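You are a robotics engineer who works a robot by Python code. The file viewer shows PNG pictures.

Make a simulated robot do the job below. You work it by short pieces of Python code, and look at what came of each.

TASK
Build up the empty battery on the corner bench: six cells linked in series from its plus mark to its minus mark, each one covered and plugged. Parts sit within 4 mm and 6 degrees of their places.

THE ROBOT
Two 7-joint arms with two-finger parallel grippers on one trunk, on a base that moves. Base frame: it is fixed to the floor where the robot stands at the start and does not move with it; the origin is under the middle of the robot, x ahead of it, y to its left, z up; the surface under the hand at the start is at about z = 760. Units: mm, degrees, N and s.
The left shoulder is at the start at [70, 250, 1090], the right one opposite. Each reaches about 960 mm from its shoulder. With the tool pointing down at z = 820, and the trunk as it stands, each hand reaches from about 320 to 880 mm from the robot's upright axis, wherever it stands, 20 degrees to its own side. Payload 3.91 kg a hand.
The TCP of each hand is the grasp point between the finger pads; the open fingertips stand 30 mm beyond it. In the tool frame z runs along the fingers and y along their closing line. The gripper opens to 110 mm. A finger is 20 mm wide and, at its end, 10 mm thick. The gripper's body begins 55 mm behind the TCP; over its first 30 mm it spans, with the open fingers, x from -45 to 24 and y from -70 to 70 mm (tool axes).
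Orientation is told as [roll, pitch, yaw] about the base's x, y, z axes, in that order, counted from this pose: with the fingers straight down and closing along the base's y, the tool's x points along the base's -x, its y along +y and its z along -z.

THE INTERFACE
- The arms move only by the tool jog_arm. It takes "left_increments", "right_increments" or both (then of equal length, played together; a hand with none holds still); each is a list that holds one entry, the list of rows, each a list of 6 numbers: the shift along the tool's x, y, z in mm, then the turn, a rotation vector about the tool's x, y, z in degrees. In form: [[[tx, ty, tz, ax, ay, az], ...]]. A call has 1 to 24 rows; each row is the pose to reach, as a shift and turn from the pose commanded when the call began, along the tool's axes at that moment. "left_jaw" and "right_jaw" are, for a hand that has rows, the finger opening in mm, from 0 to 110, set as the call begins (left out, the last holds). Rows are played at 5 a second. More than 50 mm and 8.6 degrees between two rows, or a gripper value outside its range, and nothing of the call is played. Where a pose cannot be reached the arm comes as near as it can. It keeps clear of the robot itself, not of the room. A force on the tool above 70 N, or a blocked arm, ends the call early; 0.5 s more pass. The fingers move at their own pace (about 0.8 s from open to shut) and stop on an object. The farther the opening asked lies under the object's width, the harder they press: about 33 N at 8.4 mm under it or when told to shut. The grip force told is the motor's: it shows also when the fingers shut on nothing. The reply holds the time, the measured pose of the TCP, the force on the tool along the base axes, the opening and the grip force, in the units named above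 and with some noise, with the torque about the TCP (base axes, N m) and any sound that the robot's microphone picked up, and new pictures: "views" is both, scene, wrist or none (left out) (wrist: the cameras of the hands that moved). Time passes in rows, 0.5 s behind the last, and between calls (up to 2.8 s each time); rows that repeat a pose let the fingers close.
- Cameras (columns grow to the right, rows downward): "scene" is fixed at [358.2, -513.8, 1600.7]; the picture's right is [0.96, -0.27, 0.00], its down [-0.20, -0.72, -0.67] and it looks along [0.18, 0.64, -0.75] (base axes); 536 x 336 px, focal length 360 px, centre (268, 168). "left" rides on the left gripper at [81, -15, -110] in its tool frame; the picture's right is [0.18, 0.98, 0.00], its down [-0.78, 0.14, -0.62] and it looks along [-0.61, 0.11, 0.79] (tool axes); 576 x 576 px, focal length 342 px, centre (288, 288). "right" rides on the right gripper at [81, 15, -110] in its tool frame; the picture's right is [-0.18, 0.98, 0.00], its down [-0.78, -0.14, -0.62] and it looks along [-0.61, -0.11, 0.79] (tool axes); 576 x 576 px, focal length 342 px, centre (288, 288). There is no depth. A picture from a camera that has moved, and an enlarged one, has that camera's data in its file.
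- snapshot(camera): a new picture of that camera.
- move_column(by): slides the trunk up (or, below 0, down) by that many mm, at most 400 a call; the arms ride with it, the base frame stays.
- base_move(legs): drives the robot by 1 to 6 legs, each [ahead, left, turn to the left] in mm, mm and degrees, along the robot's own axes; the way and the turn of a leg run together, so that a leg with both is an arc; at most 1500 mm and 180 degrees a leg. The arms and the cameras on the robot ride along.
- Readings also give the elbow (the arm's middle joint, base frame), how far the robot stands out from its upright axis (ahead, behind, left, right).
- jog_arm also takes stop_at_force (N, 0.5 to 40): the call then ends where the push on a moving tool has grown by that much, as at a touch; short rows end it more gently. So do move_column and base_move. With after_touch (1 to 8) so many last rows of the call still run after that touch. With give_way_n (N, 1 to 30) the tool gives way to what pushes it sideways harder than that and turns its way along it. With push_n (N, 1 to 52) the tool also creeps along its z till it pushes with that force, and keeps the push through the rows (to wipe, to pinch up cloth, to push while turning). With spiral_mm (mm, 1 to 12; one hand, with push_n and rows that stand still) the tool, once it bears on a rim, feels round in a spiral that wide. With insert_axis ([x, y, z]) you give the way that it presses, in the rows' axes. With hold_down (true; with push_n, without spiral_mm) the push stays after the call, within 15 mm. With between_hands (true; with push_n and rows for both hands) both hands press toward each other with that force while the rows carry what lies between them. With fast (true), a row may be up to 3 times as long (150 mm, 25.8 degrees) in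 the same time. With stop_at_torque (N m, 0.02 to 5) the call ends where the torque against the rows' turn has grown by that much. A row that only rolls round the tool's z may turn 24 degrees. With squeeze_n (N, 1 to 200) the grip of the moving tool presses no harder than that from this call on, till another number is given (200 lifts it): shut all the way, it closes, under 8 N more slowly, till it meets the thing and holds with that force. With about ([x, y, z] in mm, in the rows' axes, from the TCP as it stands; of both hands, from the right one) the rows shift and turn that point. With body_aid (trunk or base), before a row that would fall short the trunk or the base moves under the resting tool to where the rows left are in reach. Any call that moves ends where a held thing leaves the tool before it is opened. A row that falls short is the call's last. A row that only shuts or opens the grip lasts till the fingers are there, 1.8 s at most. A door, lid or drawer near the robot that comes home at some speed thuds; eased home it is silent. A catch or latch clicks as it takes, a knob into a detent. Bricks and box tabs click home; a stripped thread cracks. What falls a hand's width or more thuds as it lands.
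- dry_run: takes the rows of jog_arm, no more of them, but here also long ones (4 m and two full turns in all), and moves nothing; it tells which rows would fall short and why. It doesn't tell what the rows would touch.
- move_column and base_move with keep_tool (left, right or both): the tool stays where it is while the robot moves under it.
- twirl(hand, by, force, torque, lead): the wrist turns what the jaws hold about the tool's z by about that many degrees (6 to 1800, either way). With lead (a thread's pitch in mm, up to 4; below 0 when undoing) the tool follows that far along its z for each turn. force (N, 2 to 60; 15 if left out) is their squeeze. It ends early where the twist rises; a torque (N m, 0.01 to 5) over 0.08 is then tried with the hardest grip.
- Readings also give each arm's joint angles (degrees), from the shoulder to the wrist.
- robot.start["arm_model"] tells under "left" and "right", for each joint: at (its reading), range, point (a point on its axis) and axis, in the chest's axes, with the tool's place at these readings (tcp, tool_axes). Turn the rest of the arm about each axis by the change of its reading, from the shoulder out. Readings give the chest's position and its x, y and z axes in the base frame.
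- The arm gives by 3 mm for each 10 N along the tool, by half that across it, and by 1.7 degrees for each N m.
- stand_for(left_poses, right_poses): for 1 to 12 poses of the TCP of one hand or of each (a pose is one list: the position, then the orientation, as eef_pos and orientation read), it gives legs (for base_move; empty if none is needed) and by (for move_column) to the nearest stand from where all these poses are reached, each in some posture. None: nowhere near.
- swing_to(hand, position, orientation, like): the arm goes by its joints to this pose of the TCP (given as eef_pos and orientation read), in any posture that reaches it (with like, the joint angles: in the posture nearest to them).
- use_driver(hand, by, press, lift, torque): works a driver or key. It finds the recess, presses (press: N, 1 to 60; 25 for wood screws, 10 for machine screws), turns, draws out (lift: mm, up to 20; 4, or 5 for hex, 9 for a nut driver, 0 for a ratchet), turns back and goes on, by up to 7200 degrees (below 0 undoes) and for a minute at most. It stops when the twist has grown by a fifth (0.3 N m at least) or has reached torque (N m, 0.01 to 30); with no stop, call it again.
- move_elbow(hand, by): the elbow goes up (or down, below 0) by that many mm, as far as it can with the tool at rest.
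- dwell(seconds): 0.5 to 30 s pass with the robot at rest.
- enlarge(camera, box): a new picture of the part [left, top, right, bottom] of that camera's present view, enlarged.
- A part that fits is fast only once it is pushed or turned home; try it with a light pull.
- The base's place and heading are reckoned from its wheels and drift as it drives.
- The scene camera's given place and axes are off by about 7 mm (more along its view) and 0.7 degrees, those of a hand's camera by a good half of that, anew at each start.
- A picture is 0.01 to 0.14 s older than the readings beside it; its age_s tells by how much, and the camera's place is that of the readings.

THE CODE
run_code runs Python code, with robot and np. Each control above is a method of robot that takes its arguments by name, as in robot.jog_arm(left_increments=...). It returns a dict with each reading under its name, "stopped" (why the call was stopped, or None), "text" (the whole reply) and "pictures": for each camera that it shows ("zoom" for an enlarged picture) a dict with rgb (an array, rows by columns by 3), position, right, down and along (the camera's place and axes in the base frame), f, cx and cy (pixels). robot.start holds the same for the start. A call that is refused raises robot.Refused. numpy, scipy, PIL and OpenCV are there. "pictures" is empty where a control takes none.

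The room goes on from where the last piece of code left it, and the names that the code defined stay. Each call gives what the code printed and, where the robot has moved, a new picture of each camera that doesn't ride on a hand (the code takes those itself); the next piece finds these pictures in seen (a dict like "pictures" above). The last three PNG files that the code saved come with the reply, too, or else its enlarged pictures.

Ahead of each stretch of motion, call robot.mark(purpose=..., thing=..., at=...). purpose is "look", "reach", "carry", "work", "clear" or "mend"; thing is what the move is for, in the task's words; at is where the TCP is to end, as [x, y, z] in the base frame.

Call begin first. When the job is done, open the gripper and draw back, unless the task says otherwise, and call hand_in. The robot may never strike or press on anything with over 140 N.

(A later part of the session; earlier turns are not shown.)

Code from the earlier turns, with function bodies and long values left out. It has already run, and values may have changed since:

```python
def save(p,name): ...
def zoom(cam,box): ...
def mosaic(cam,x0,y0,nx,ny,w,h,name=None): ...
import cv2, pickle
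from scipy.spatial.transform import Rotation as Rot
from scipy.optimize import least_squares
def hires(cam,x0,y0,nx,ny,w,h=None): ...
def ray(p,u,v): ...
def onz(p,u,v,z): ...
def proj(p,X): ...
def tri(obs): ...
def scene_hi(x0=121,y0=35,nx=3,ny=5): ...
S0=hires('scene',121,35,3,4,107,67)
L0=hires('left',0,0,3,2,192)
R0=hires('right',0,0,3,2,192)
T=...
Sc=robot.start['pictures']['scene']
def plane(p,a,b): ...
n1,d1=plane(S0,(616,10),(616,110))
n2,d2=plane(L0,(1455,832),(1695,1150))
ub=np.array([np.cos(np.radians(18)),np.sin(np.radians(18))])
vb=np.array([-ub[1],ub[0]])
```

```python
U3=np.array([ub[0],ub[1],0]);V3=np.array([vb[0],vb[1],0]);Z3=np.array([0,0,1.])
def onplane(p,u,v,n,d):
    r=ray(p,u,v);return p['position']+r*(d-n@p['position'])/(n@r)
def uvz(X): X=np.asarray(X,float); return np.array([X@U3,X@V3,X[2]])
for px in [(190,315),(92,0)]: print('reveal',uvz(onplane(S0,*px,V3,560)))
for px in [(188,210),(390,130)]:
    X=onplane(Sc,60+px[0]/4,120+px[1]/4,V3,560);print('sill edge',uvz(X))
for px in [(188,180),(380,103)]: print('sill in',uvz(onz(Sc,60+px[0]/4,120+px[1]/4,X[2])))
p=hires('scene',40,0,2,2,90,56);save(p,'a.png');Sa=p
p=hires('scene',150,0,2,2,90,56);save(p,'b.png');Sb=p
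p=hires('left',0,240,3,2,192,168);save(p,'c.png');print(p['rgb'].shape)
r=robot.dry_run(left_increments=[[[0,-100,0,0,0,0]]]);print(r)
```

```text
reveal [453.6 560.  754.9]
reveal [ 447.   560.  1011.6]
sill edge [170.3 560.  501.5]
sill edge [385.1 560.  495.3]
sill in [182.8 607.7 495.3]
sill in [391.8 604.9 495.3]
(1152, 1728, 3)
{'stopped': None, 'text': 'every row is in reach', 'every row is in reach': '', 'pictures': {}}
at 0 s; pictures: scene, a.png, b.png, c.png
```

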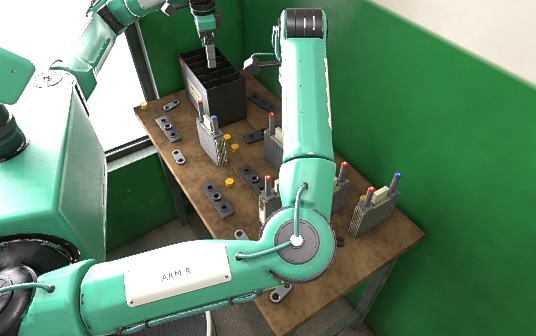

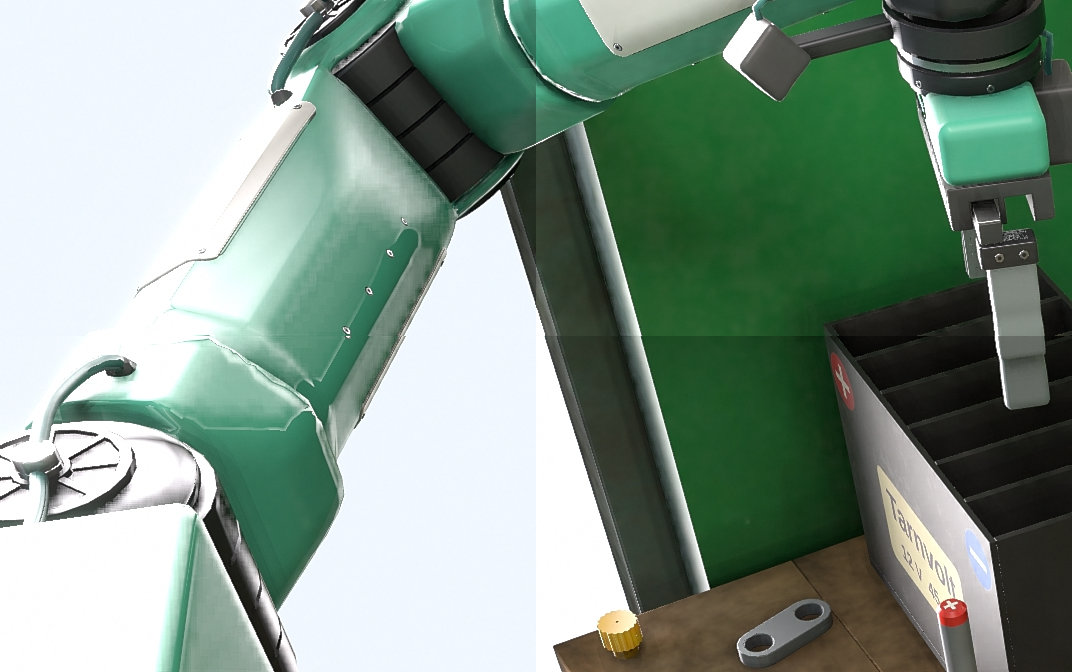

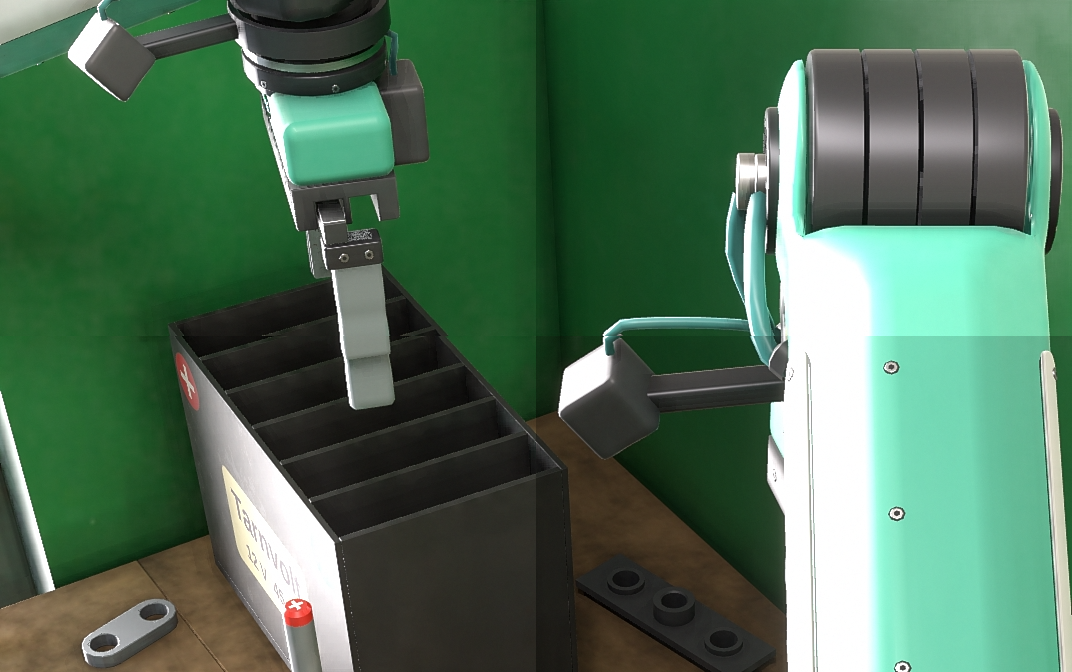

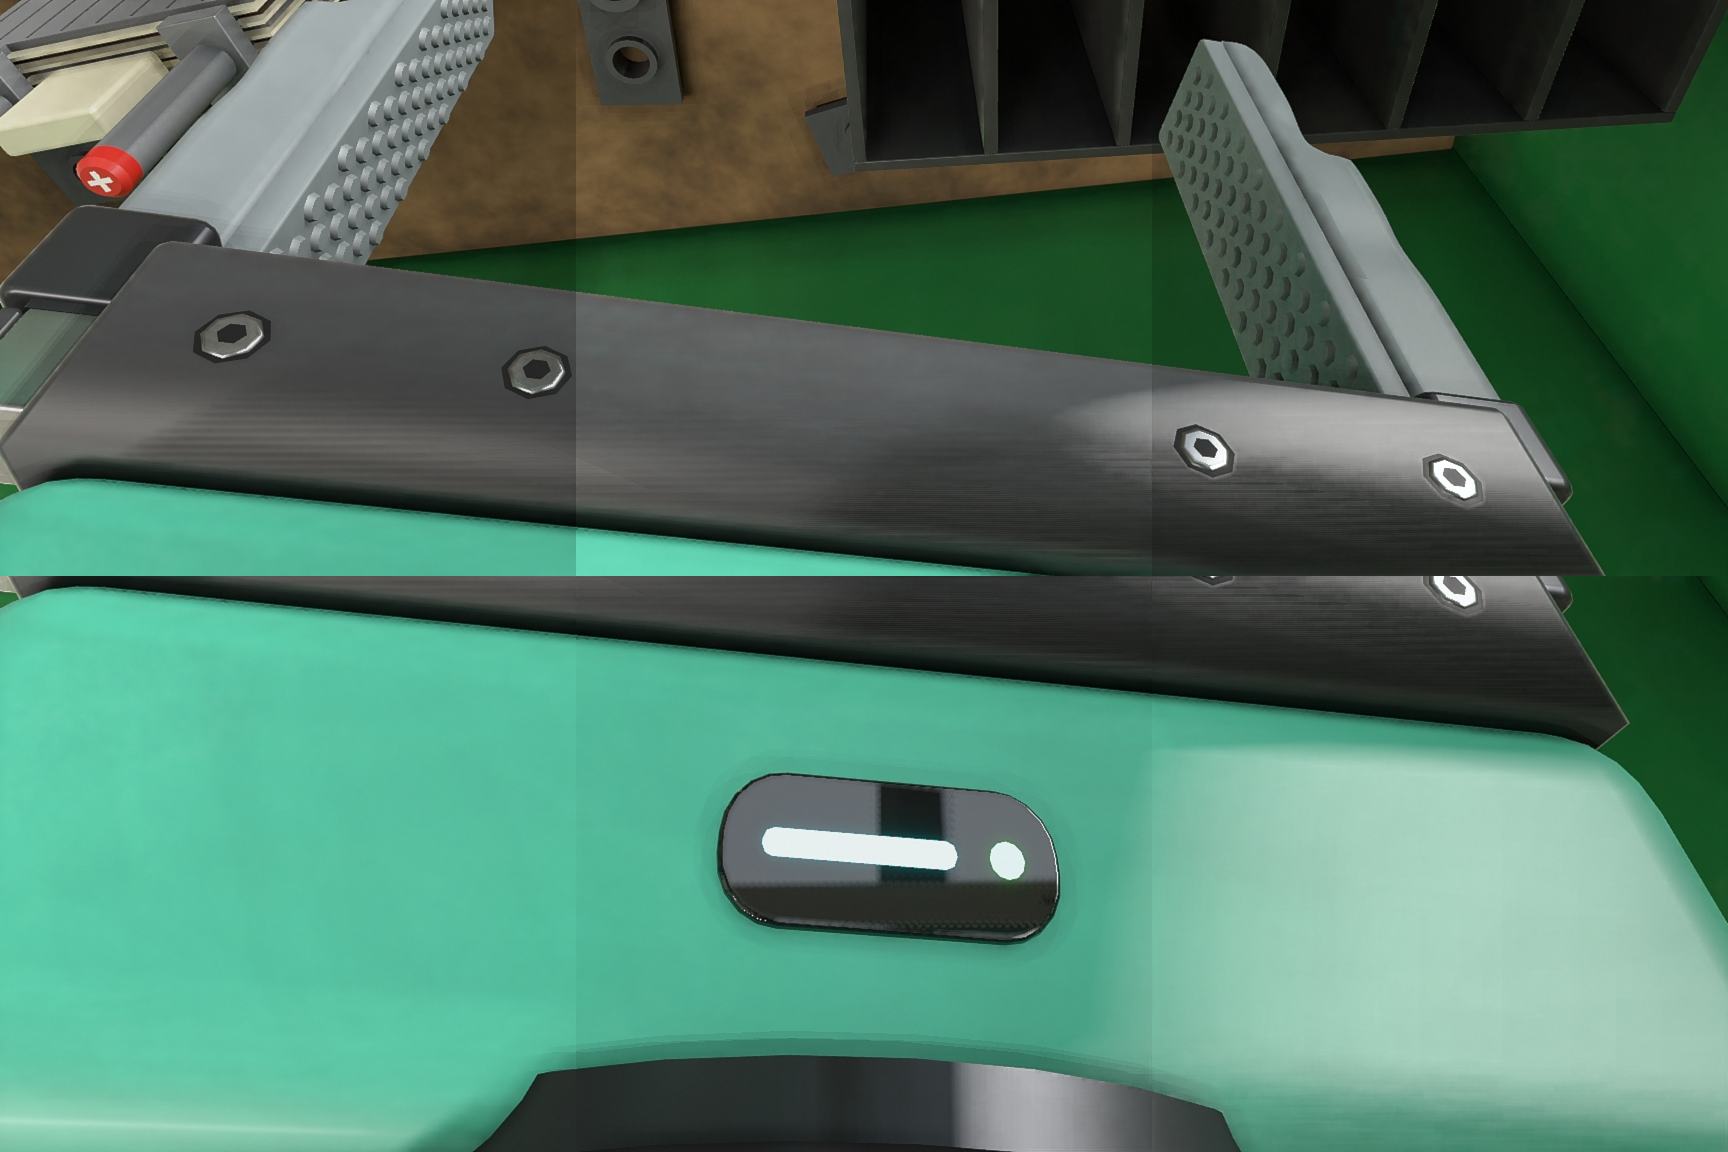

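```python
def gam(p,g=0.55):
    q=dict(p);q['rgb']=(255*(p['rgb']/255.)**g).astype(np.uint8);return q
La=hires('left',140,90,2,2,96);save(gam(La,.7),'a.png')
Lb=hires('left',255,100,2,2,96);save(gam(Lb,.5),'b.png')
Lc=hires('left',0,0,3,2,96);save(gam(Lc,.8),'c.png')
```

```text
at 0 s; pictures: a.png, b.png, c.png
```

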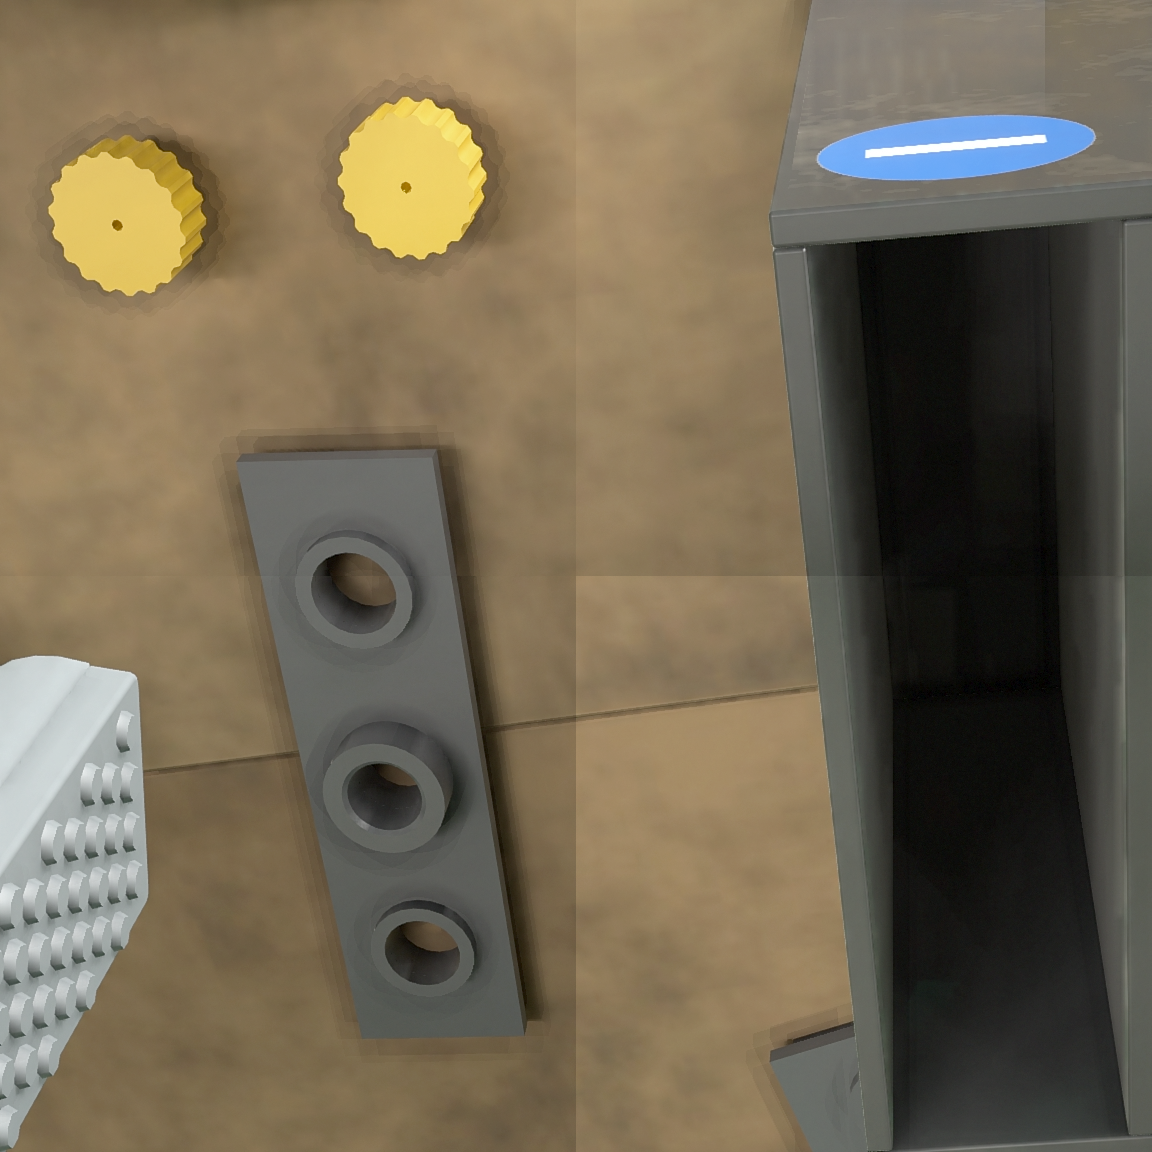

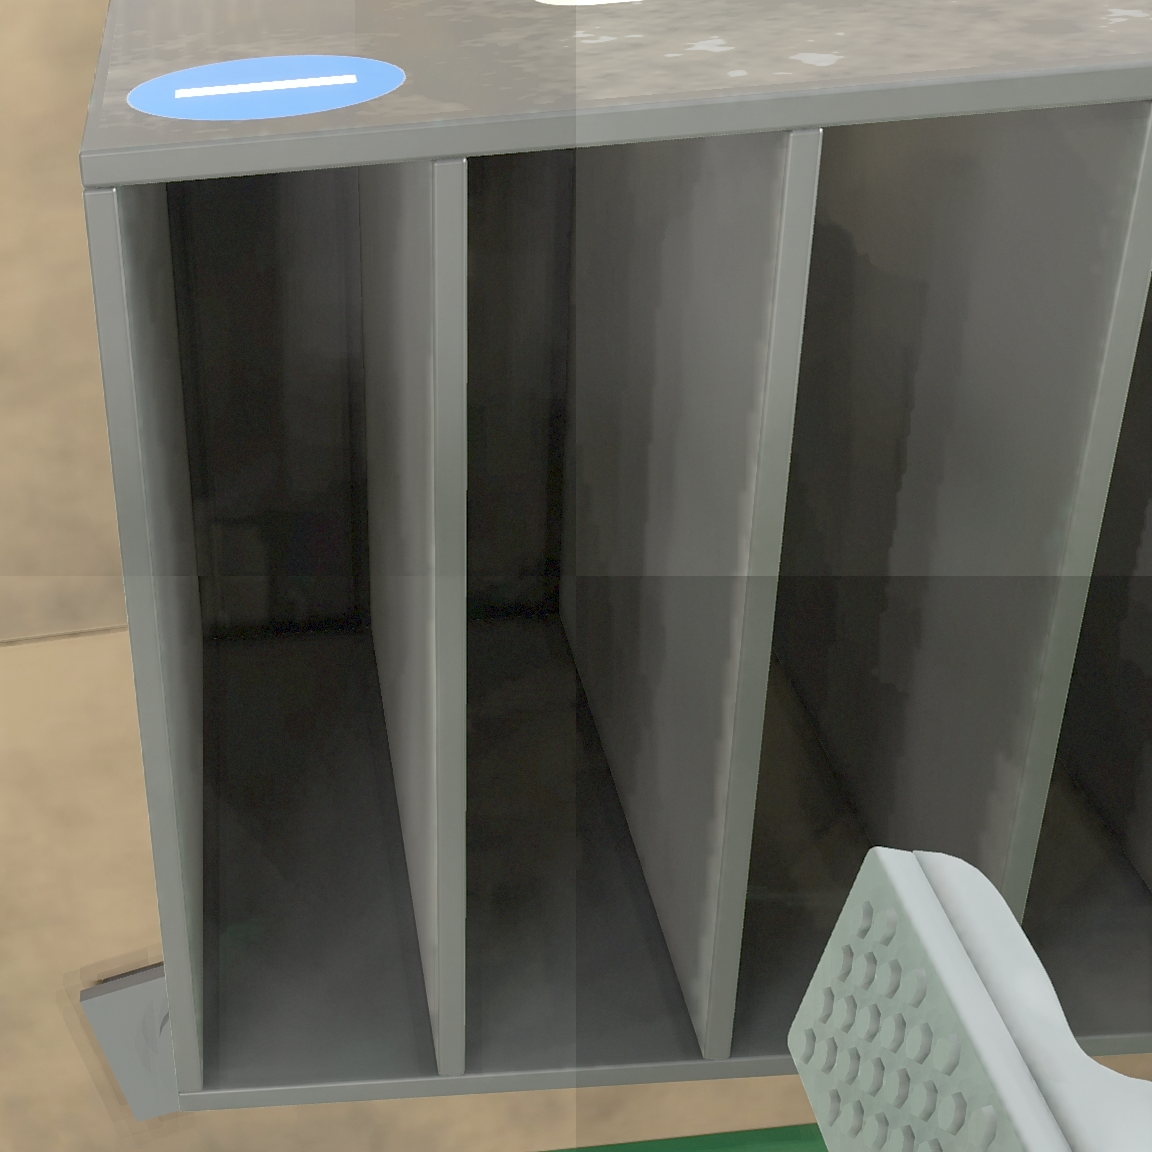

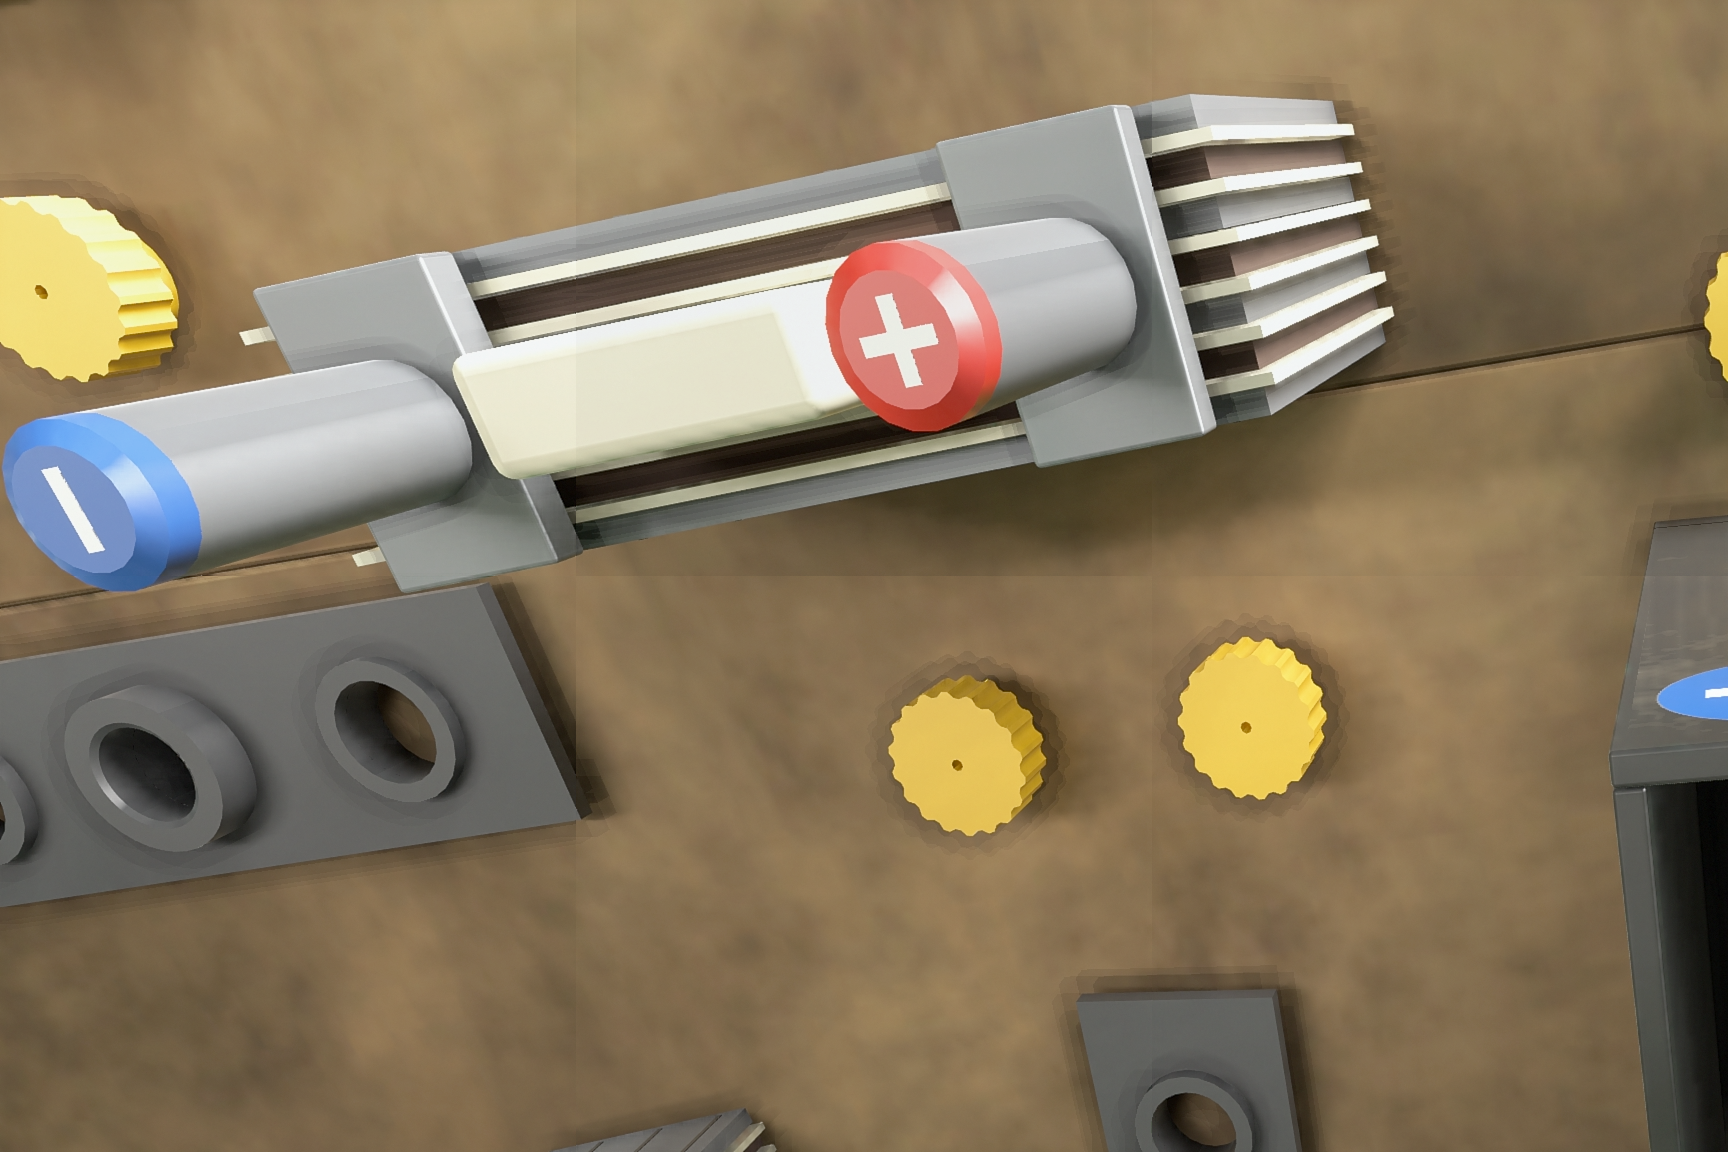

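```python
def up(p,k,box=None):
    q=dict(p);im=p['rgb']
    x0,y0=0,0
    if box is not None:
        x0,y0,x1,y1=[int(b) for b in box];im=im[max(y0,0):y1,max(x0,0):x1];x0=max(x0,0);y0=max(y0,0)
    q['rgb']=cv2.resize(im,None,fx=k,fy=k,interpolation=cv2.INTER_CUBIC)
    q['f']=p['f']*k;q['cx']=(p['cx']-x0)*k;q['cy']=(p['cy']-y0)*k
    return q
Sd=up(zoom('scene',[130,95,219,151]),3);save(gam(Sd,.8),'a.png')
Se=up(zoom('scene',[190,165,279,221]),3);save(gam(Se,.8),'b.png')
Sf=up(zoom('scene',[170,42,259,98]),3);save(gam(Sf,.5),'c.png')
```

```text
at 0 s; pictures: a.png, b.png, c.png
```

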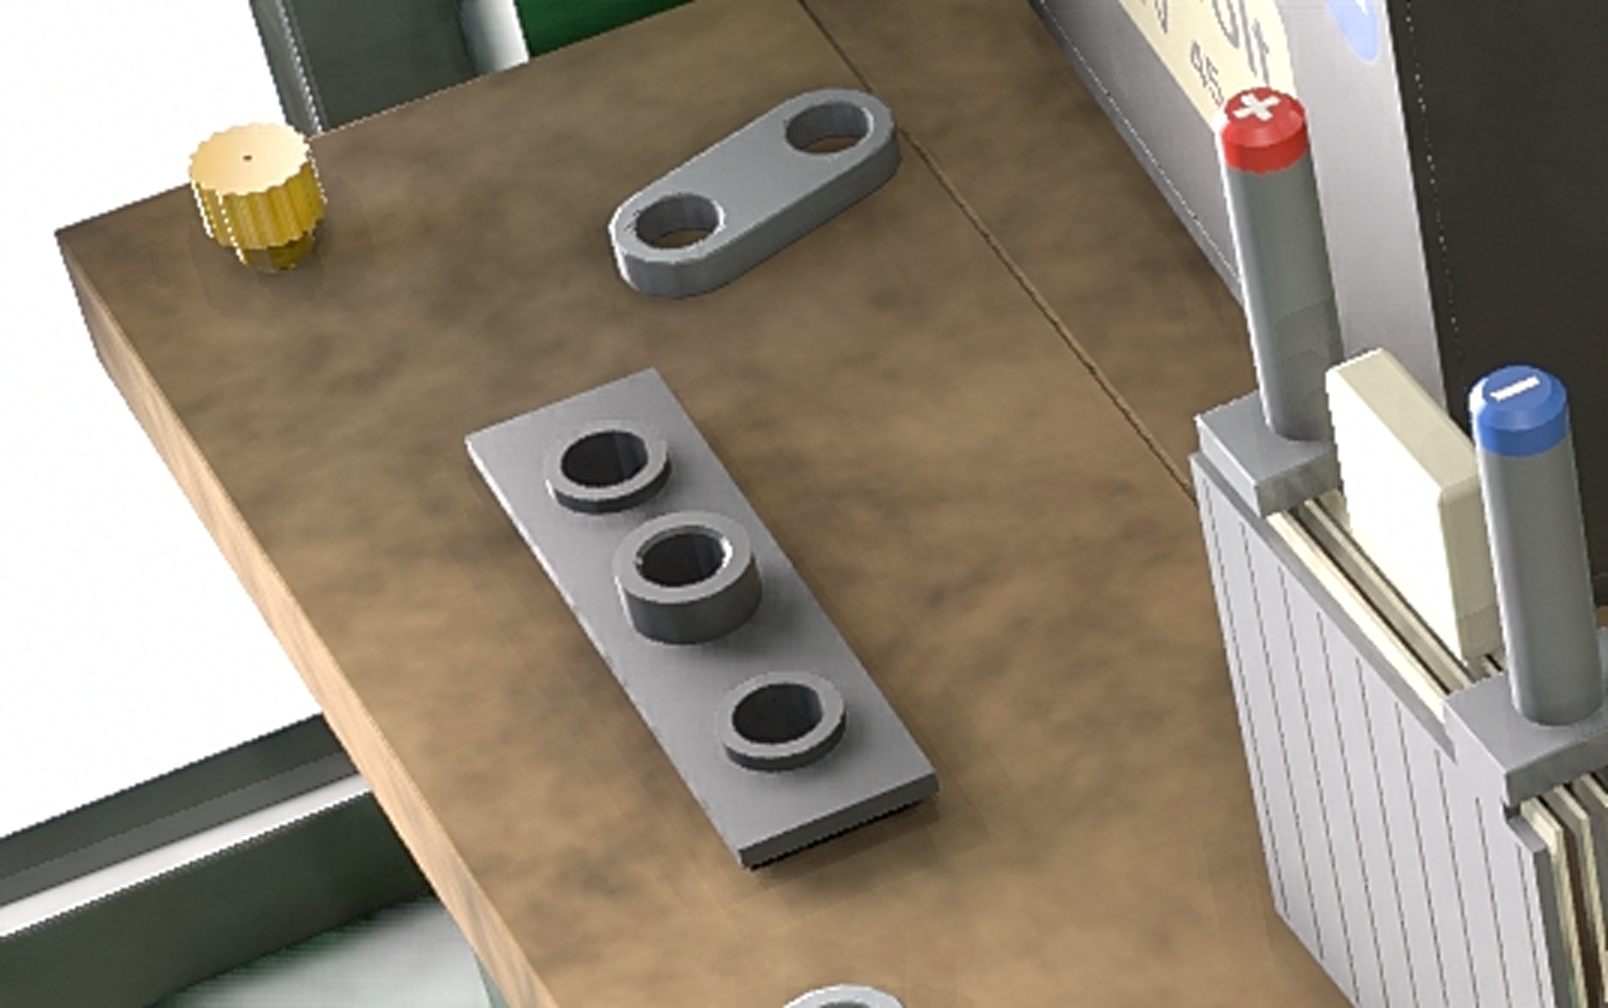

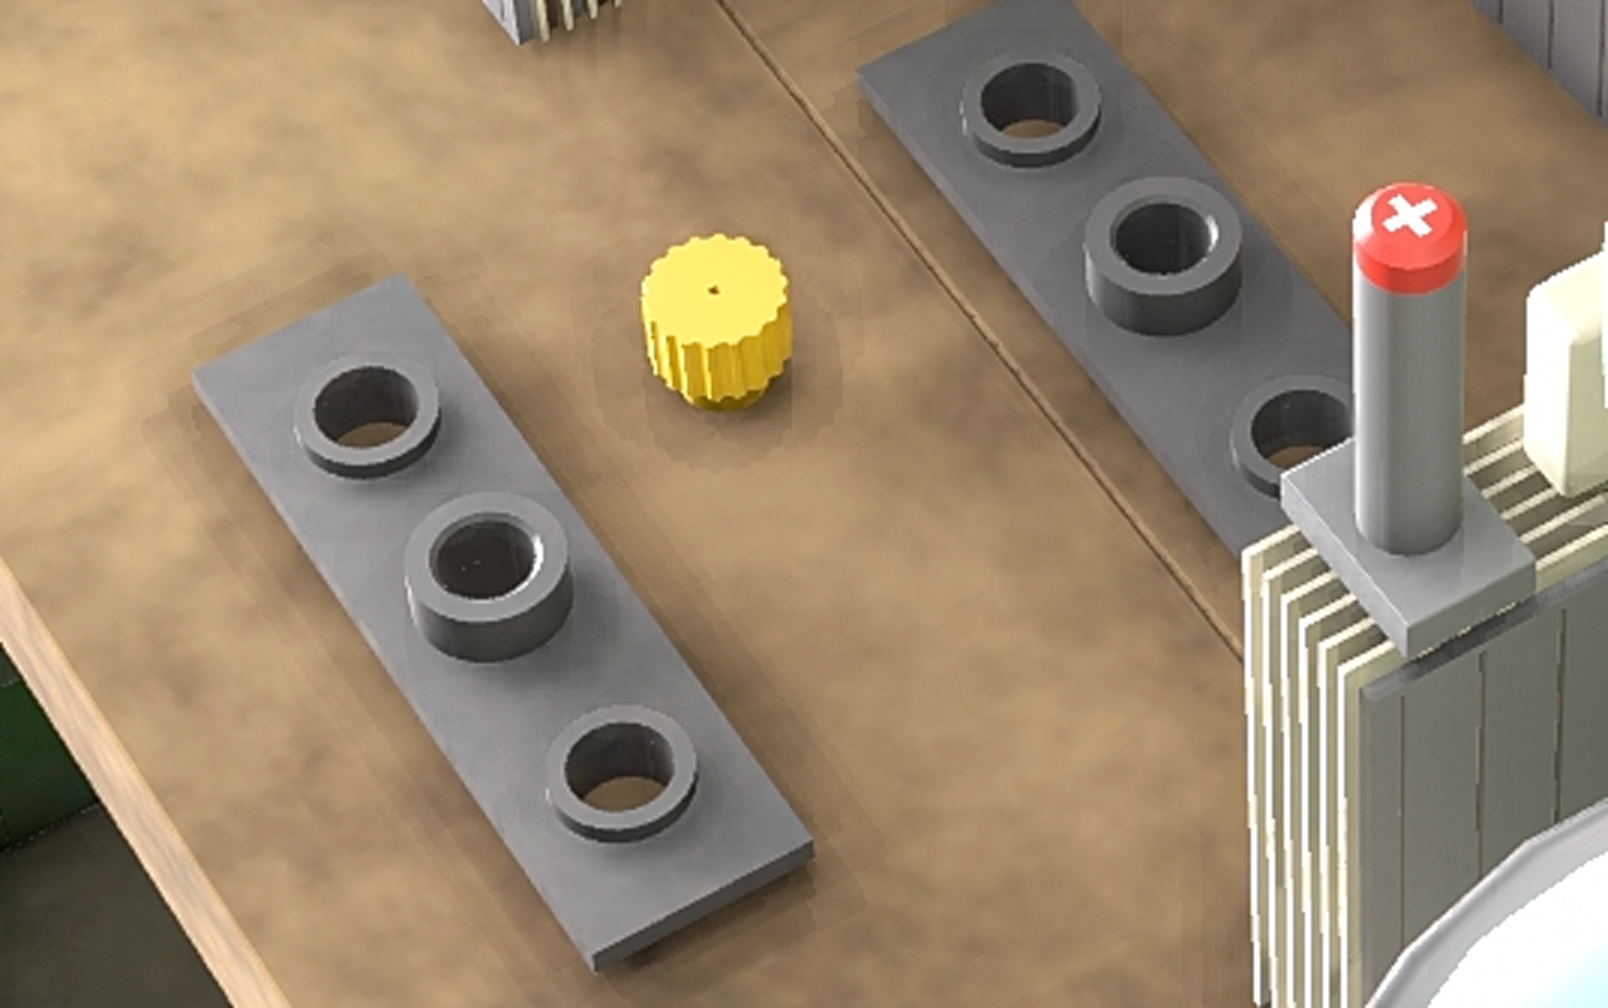

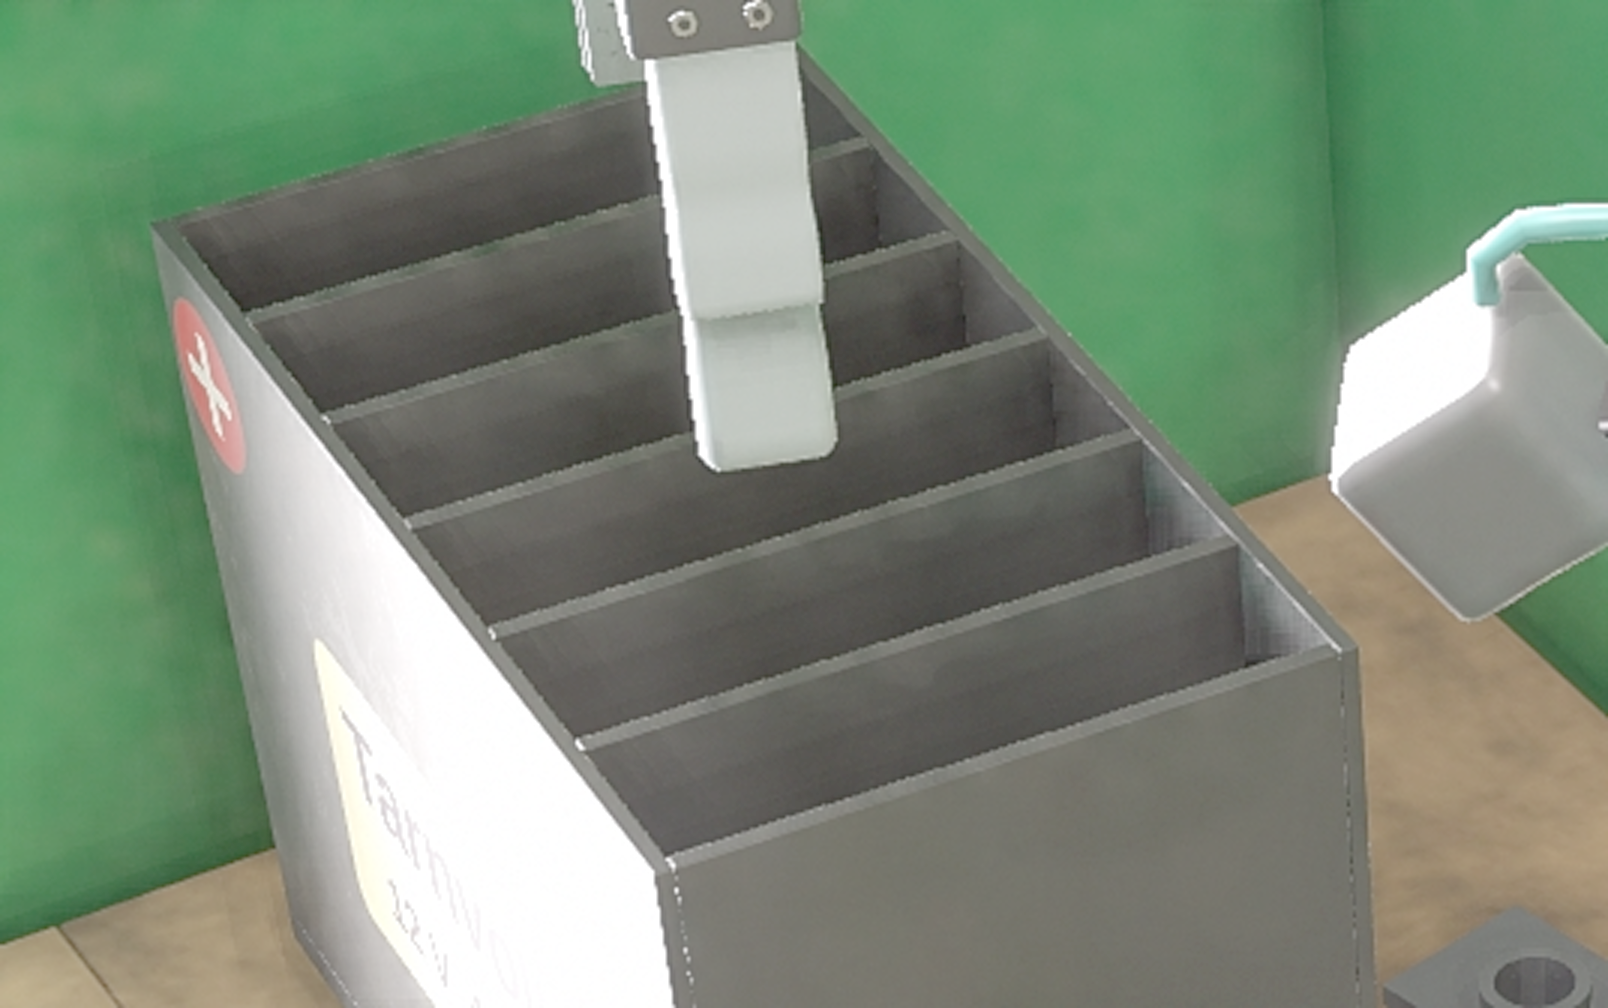

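```python
def d(a,b): return round(float(np.linalg.norm(a-b)),1)
# cover 1 in La
c=[onz(La,*q,770) for q in [(238,462),(437,457),(525,1034),(361,1038)]]
print('cover',[d(c[i],c[(i+1)%4]) for i in range(4)],np.mean(c,0))
print('hole',d(onz(La,311,592,774),onz(La,396,596,774)),'collar',d(onz(La,295,590,774),onz(La,412,596,774)),'pitch',d(onz(La,353,593,774),onz(La,422,952,774)))
print('boss',d(onz(La,323,795,781),onz(La,445,800,781)),'bore',d(onz(La,342,794,781),onz(La,427,798,781)),d(onz(La,348,794,780),onz(La,421,798,780)))
print('plug',d(onz(La,339,183,784),onz(La,474,190,784)))
# heights from scene: vertical pairs
def hdiff(p,top,bot,ztop):
    X=onz(p,*top,ztop); f=lambda z:proj(p,[X[0],X[1],z[0]])-np.array(bot)
    s=least_squares(f,[ztop-5]);return round(ztop-s.x[0],1),np.round(s.fun,1)
print('plate',hdiff(Se,(592,953),(596,971),770),'collar',hdiff(Se,(621,829),(623,842),774),'boss',hdiff(Se,(487,622),(491,661),781),'plug head',hdiff(Sd,(254,194),(266,249),784),'plug all',hdiff(Sd,(247,157),(277,252),784),'link',hdiff(Sd,(666,262),(673,296),768))
print('link pitch',d(onz(Sd,679,220,768),onz(Sd,828,127,768)),'hole',d(onz(Sd,635,222,768),onz(Sd,724,218,768)))
print('stem',d(onz(Sd,238,250,762),onz(Sd,315,247,762)))
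# cell A
print('post',d(onz(Lc,880,241,943),onz(Lc,925,432,943)))
for n,o in {'tabtop1':[(Sd,1378,350),(Lc,815,413)],'tabtop2':[(Sd,1328,372),(Lc,778,310)],'tabtop3':[(Sd,1443,497),(Lc,458,360)],'strap+':[(Sd,1198,417),(Lc,1114,106)],'strap+2':[(Sd,1256,483),(Lc,937,145)],'strap-':[(Sd,1508,776),(Lc,254,290)],'plate':[(Sd,1191,456),(Lc,1190,95)],'platebot':[(Sd,1278,915),(Lc,1332,101)],'post+':[(Sd,1257,106),(Lc,898,340)],'post-':[(Sd,1515,388),(Lc,73,510)]}.items():
    print(n,tri(o))
print('strap w',d(onz(Lc,1114,106,893),onz(Lc,1201,434,893)),'body w',d(onz(Lc,1332,101,760),onz(Lc,1385,342,760)))
for n,o in {'FN':[(Sf,655,872),(Lb,80,155)],'BN':[(Sf,1357,651),(Lb,181,1111)],'p1f':[(Sf,582,744),(Lb,450,159)],'p1b':[(Sf,1233,541),(Lb,452,1074)],'p2f':[(Sf,493,633),(Lb,806,130)],'p2b':[(Sf,1137,434),(Lb,716,1058)]}.items(): print(n,tri(o))
for z in (920,925,930):
    print(z,[d(onz(Lb,*a,z),onz(Lb,*b,z)) for a,b in [((450,159),(806,130)),((452,1074),(716,1058)),((433,160),(467,158)),((467,158),(790,131)),((450,159),(452,1074)),((80,155),(181,1111))]])
```

```text
cover [39.3, 135.9, 39.1, 136.1] [584.9 359.2 770. ]
hole 17.1 collar 23.6 pitch 84.8
boss 25.8 bore 18.0 15.5
plug 23.6
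plate (np.float64(4.9), array([-0.7,  0.1])) collar (np.float64(3.5), array([ 0.3, -0.1])) boss (np.float64(10.1), array([ 3.1, -0.5])) plug head (np.float64(13.4), array([ 5.5, -1.8])) plug all (np.float64(24.1), array([ 0.8, -0.3])) link (np.float64(8.5), array([ 2.2, -0.6]))
link pitch 39.3 hole 17.9
stem 15.5
post 15.0
tabtop1 (array([407.1, 334.5, 911.2]), [np.float64(0.8756139914827019), np.float64(0.8756139914827511)])
tabtop2 (array([398.3, 331.4, 910.9]), [np.float64(0.8401745520218551), np.float64(0.8401745520218088)])
tabtop3 (array([410.3, 296.5, 910. ]), [np.float64(0.2601673092945837), np.float64(0.260167309294523)])
strap+ (array([376.2, 360.2, 882.6]), [np.float64(0.20095826114176624), np.float64(0.20095826114178364)])
strap+2 (array([383.2, 340.4, 882.8]), [np.float64(0.2579621416847349), np.float64(0.2579621416848842)])
strap- (array([411.6, 260. , 881.3]), [np.float64(0.1178928691927253), np.float64(0.1178928691926795)])
plate (array([374. , 365.9, 869.7]), [np.float64(0.2666892265800866), np.float64(0.2666892265801461)])
platebot (array([373.6, 365.8, 759.4]), [np.float64(0.26638474871096096), np.float64(0.2663847487110053)])
post+ (array([394.8, 355.5, 947.8]), [np.float64(0.2078080213900193), np.float64(0.20780802139011678)])
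post- (array([423. , 275.6, 946.9]), [np.float64(0.2874744250558134), np.float64(0.28747442505575166)])
strap w 30.6 body w 32.3
FN (array([422.7, 425.2, 930.2]), [np.float64(0.12251677499988242), np.float64(0.12251677500000421)])
BN (array([554.5, 459.7, 927.9]), [np.float64(0.2583234092165712), np.float64(0.25832340921660707)])
p1f (array([416.1, 465.9, 930.1]), [np.float64(0.36472247857820983), np.float64(0.364722478578347)])
p1b (array([540.3, 498.7, 928.4]), [np.float64(0.4812275725959303), np.float64(0.4812275725958127)])
p2f (array([406. , 503.8, 930.2]), [np.float64(0.18599144649563065), np.float64(0.18599144649570565)])
p2b (array([530.4, 536.7, 928.9]), [np.float64(0.710584928427523), np.float64(0.7105849284274054)])
920 [40.8, 40.7, 3.9, 37.0, 132.2, 139.8]
925 [40.0, 39.9, 3.9, 36.3, 129.6, 137.1]
930 [39.2, 39.1, 3.8, 35.6, 127.0, 134.4]
at 0 s; pictures: none, as the robot has not moved
```

```python
th=np.radians(14.7);XC=np.array([np.cos(th),np.sin(th),0]);YC=np.array([-XC[1],XC[0],0])
FN=np.array([422.7,425.2,930]);
for px in [(205,640),(372,630),(470,620),(560,615)]:
    X=onplane(Lb,*px,XC,FN@XC+132);print(X,(X-FN)@YC)
def Rori(o):
    return Rot.from_euler('xyz',o,degrees=True).as_matrix()@np.diag([-1.,1,-1])
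st=robot.start
Rl=Rori(st['left_orientation']);tl=np.array(st['left_eef_pos'])
def totool(p,R,t):
    q=dict(p);q['position']=R.T@(p['position']-t)
    for k in('right','down','along'):q[k]=R.T@p[k]
    return q
Lt=totool(L0,Rl,tl);print({k:np.round(Lt[k],3).tolist() for k in ('position','right','down','along')})
for X in [(10,-55,30),(-10,-55,30),(10,55,30),(-10,55,30)]: print(X,proj(Lt,X))
print('left finger')
for px in [(488,606),(462,602),(435,599),(412,606),(385,640),(357,683),(310,686),(280,712),(245,760),(200,805),(122,890)]:
    print(px,onplane(Lt,*px,np.array([1.,0,0]),10))
print('right finger')
for px in [(1203,724),(1225,726),(1250,732),(1280,772),(1305,826),(1350,843),(1385,895),(1410,945),(1497,1083)]:
    print(px,onplane(Lt,*px,np.array([1.,0,0]),10))
for px in [(165,927),(1505,1090)]: print(onplane(Lt,*px,np.array([0,0,1.]),-55))
Lg=hires('left',20,180,2,2,96);save(Lg,'a.png')
Lh=hires('left',360,220,2,2,96);save(Lh,'b.png')
```

```text
[549.2 463.  768.7] 4.46342833159155
[540.3 497.3 769.8] 39.875663232612595
[535.  517.4 768.5] 60.6758294041475
[530.2 535.6 769.3] 79.49703213611159
{'position': [80.683, -15.091, -109.493], 'right': [0.177, 0.984, -0.002], 'down': [-0.774, 0.138, -0.618], 'along': [-0.607, 0.111, 0.787]}
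(10, -55, 30) [503.7 608.7]
(-10, -55, 30) [508.4 727. ]
(10, 55, 30) [1222.9  725.2]
(-10, 55, 30) [1176.6  826.9]
left finger
(488, 606) [ 10.  -57.2  30. ]
(462, 602) [ 10.  -60.9  30. ]
(435, 599) [ 10.  -64.5  29.6]
(412, 606) [ 10.  -66.6  26.3]
(385, 640) [ 10.  -66.5  15.7]
(357, 683) [ 10.  -65.8   4. ]
(310, 686) [ 10.  -70.4   1.7]
(280, 712) [ 10.  -71.1  -4.8]
(245, 760) [ 10.  -70.4 -15. ]
(200, 805) [ 10.  -70.8 -23.6]
(122, 890) [ 10.  -71.  -37.2]
right finger
(1203, 724) [10.  51.5 29.3]
(1225, 726) [10.  55.3 29.8]
(1250, 732) [10.  59.2 29.2]
(1280, 772) [10.  60.4 18.1]
(1305, 826) [10.  59.4  4.2]
(1350, 843) [10.  64.9  1.7]
(1385, 895) [10.  65.3 -9.3]
(1410, 945) [ 10.   64.4 -18.8]
(1497, 1083) [ 10.   64.6 -39.9]
[ 24.3 -55.2 -55. ]
[ 24.7  48.4 -55. ]
at 0 s; pictures: a.png, b.png
```

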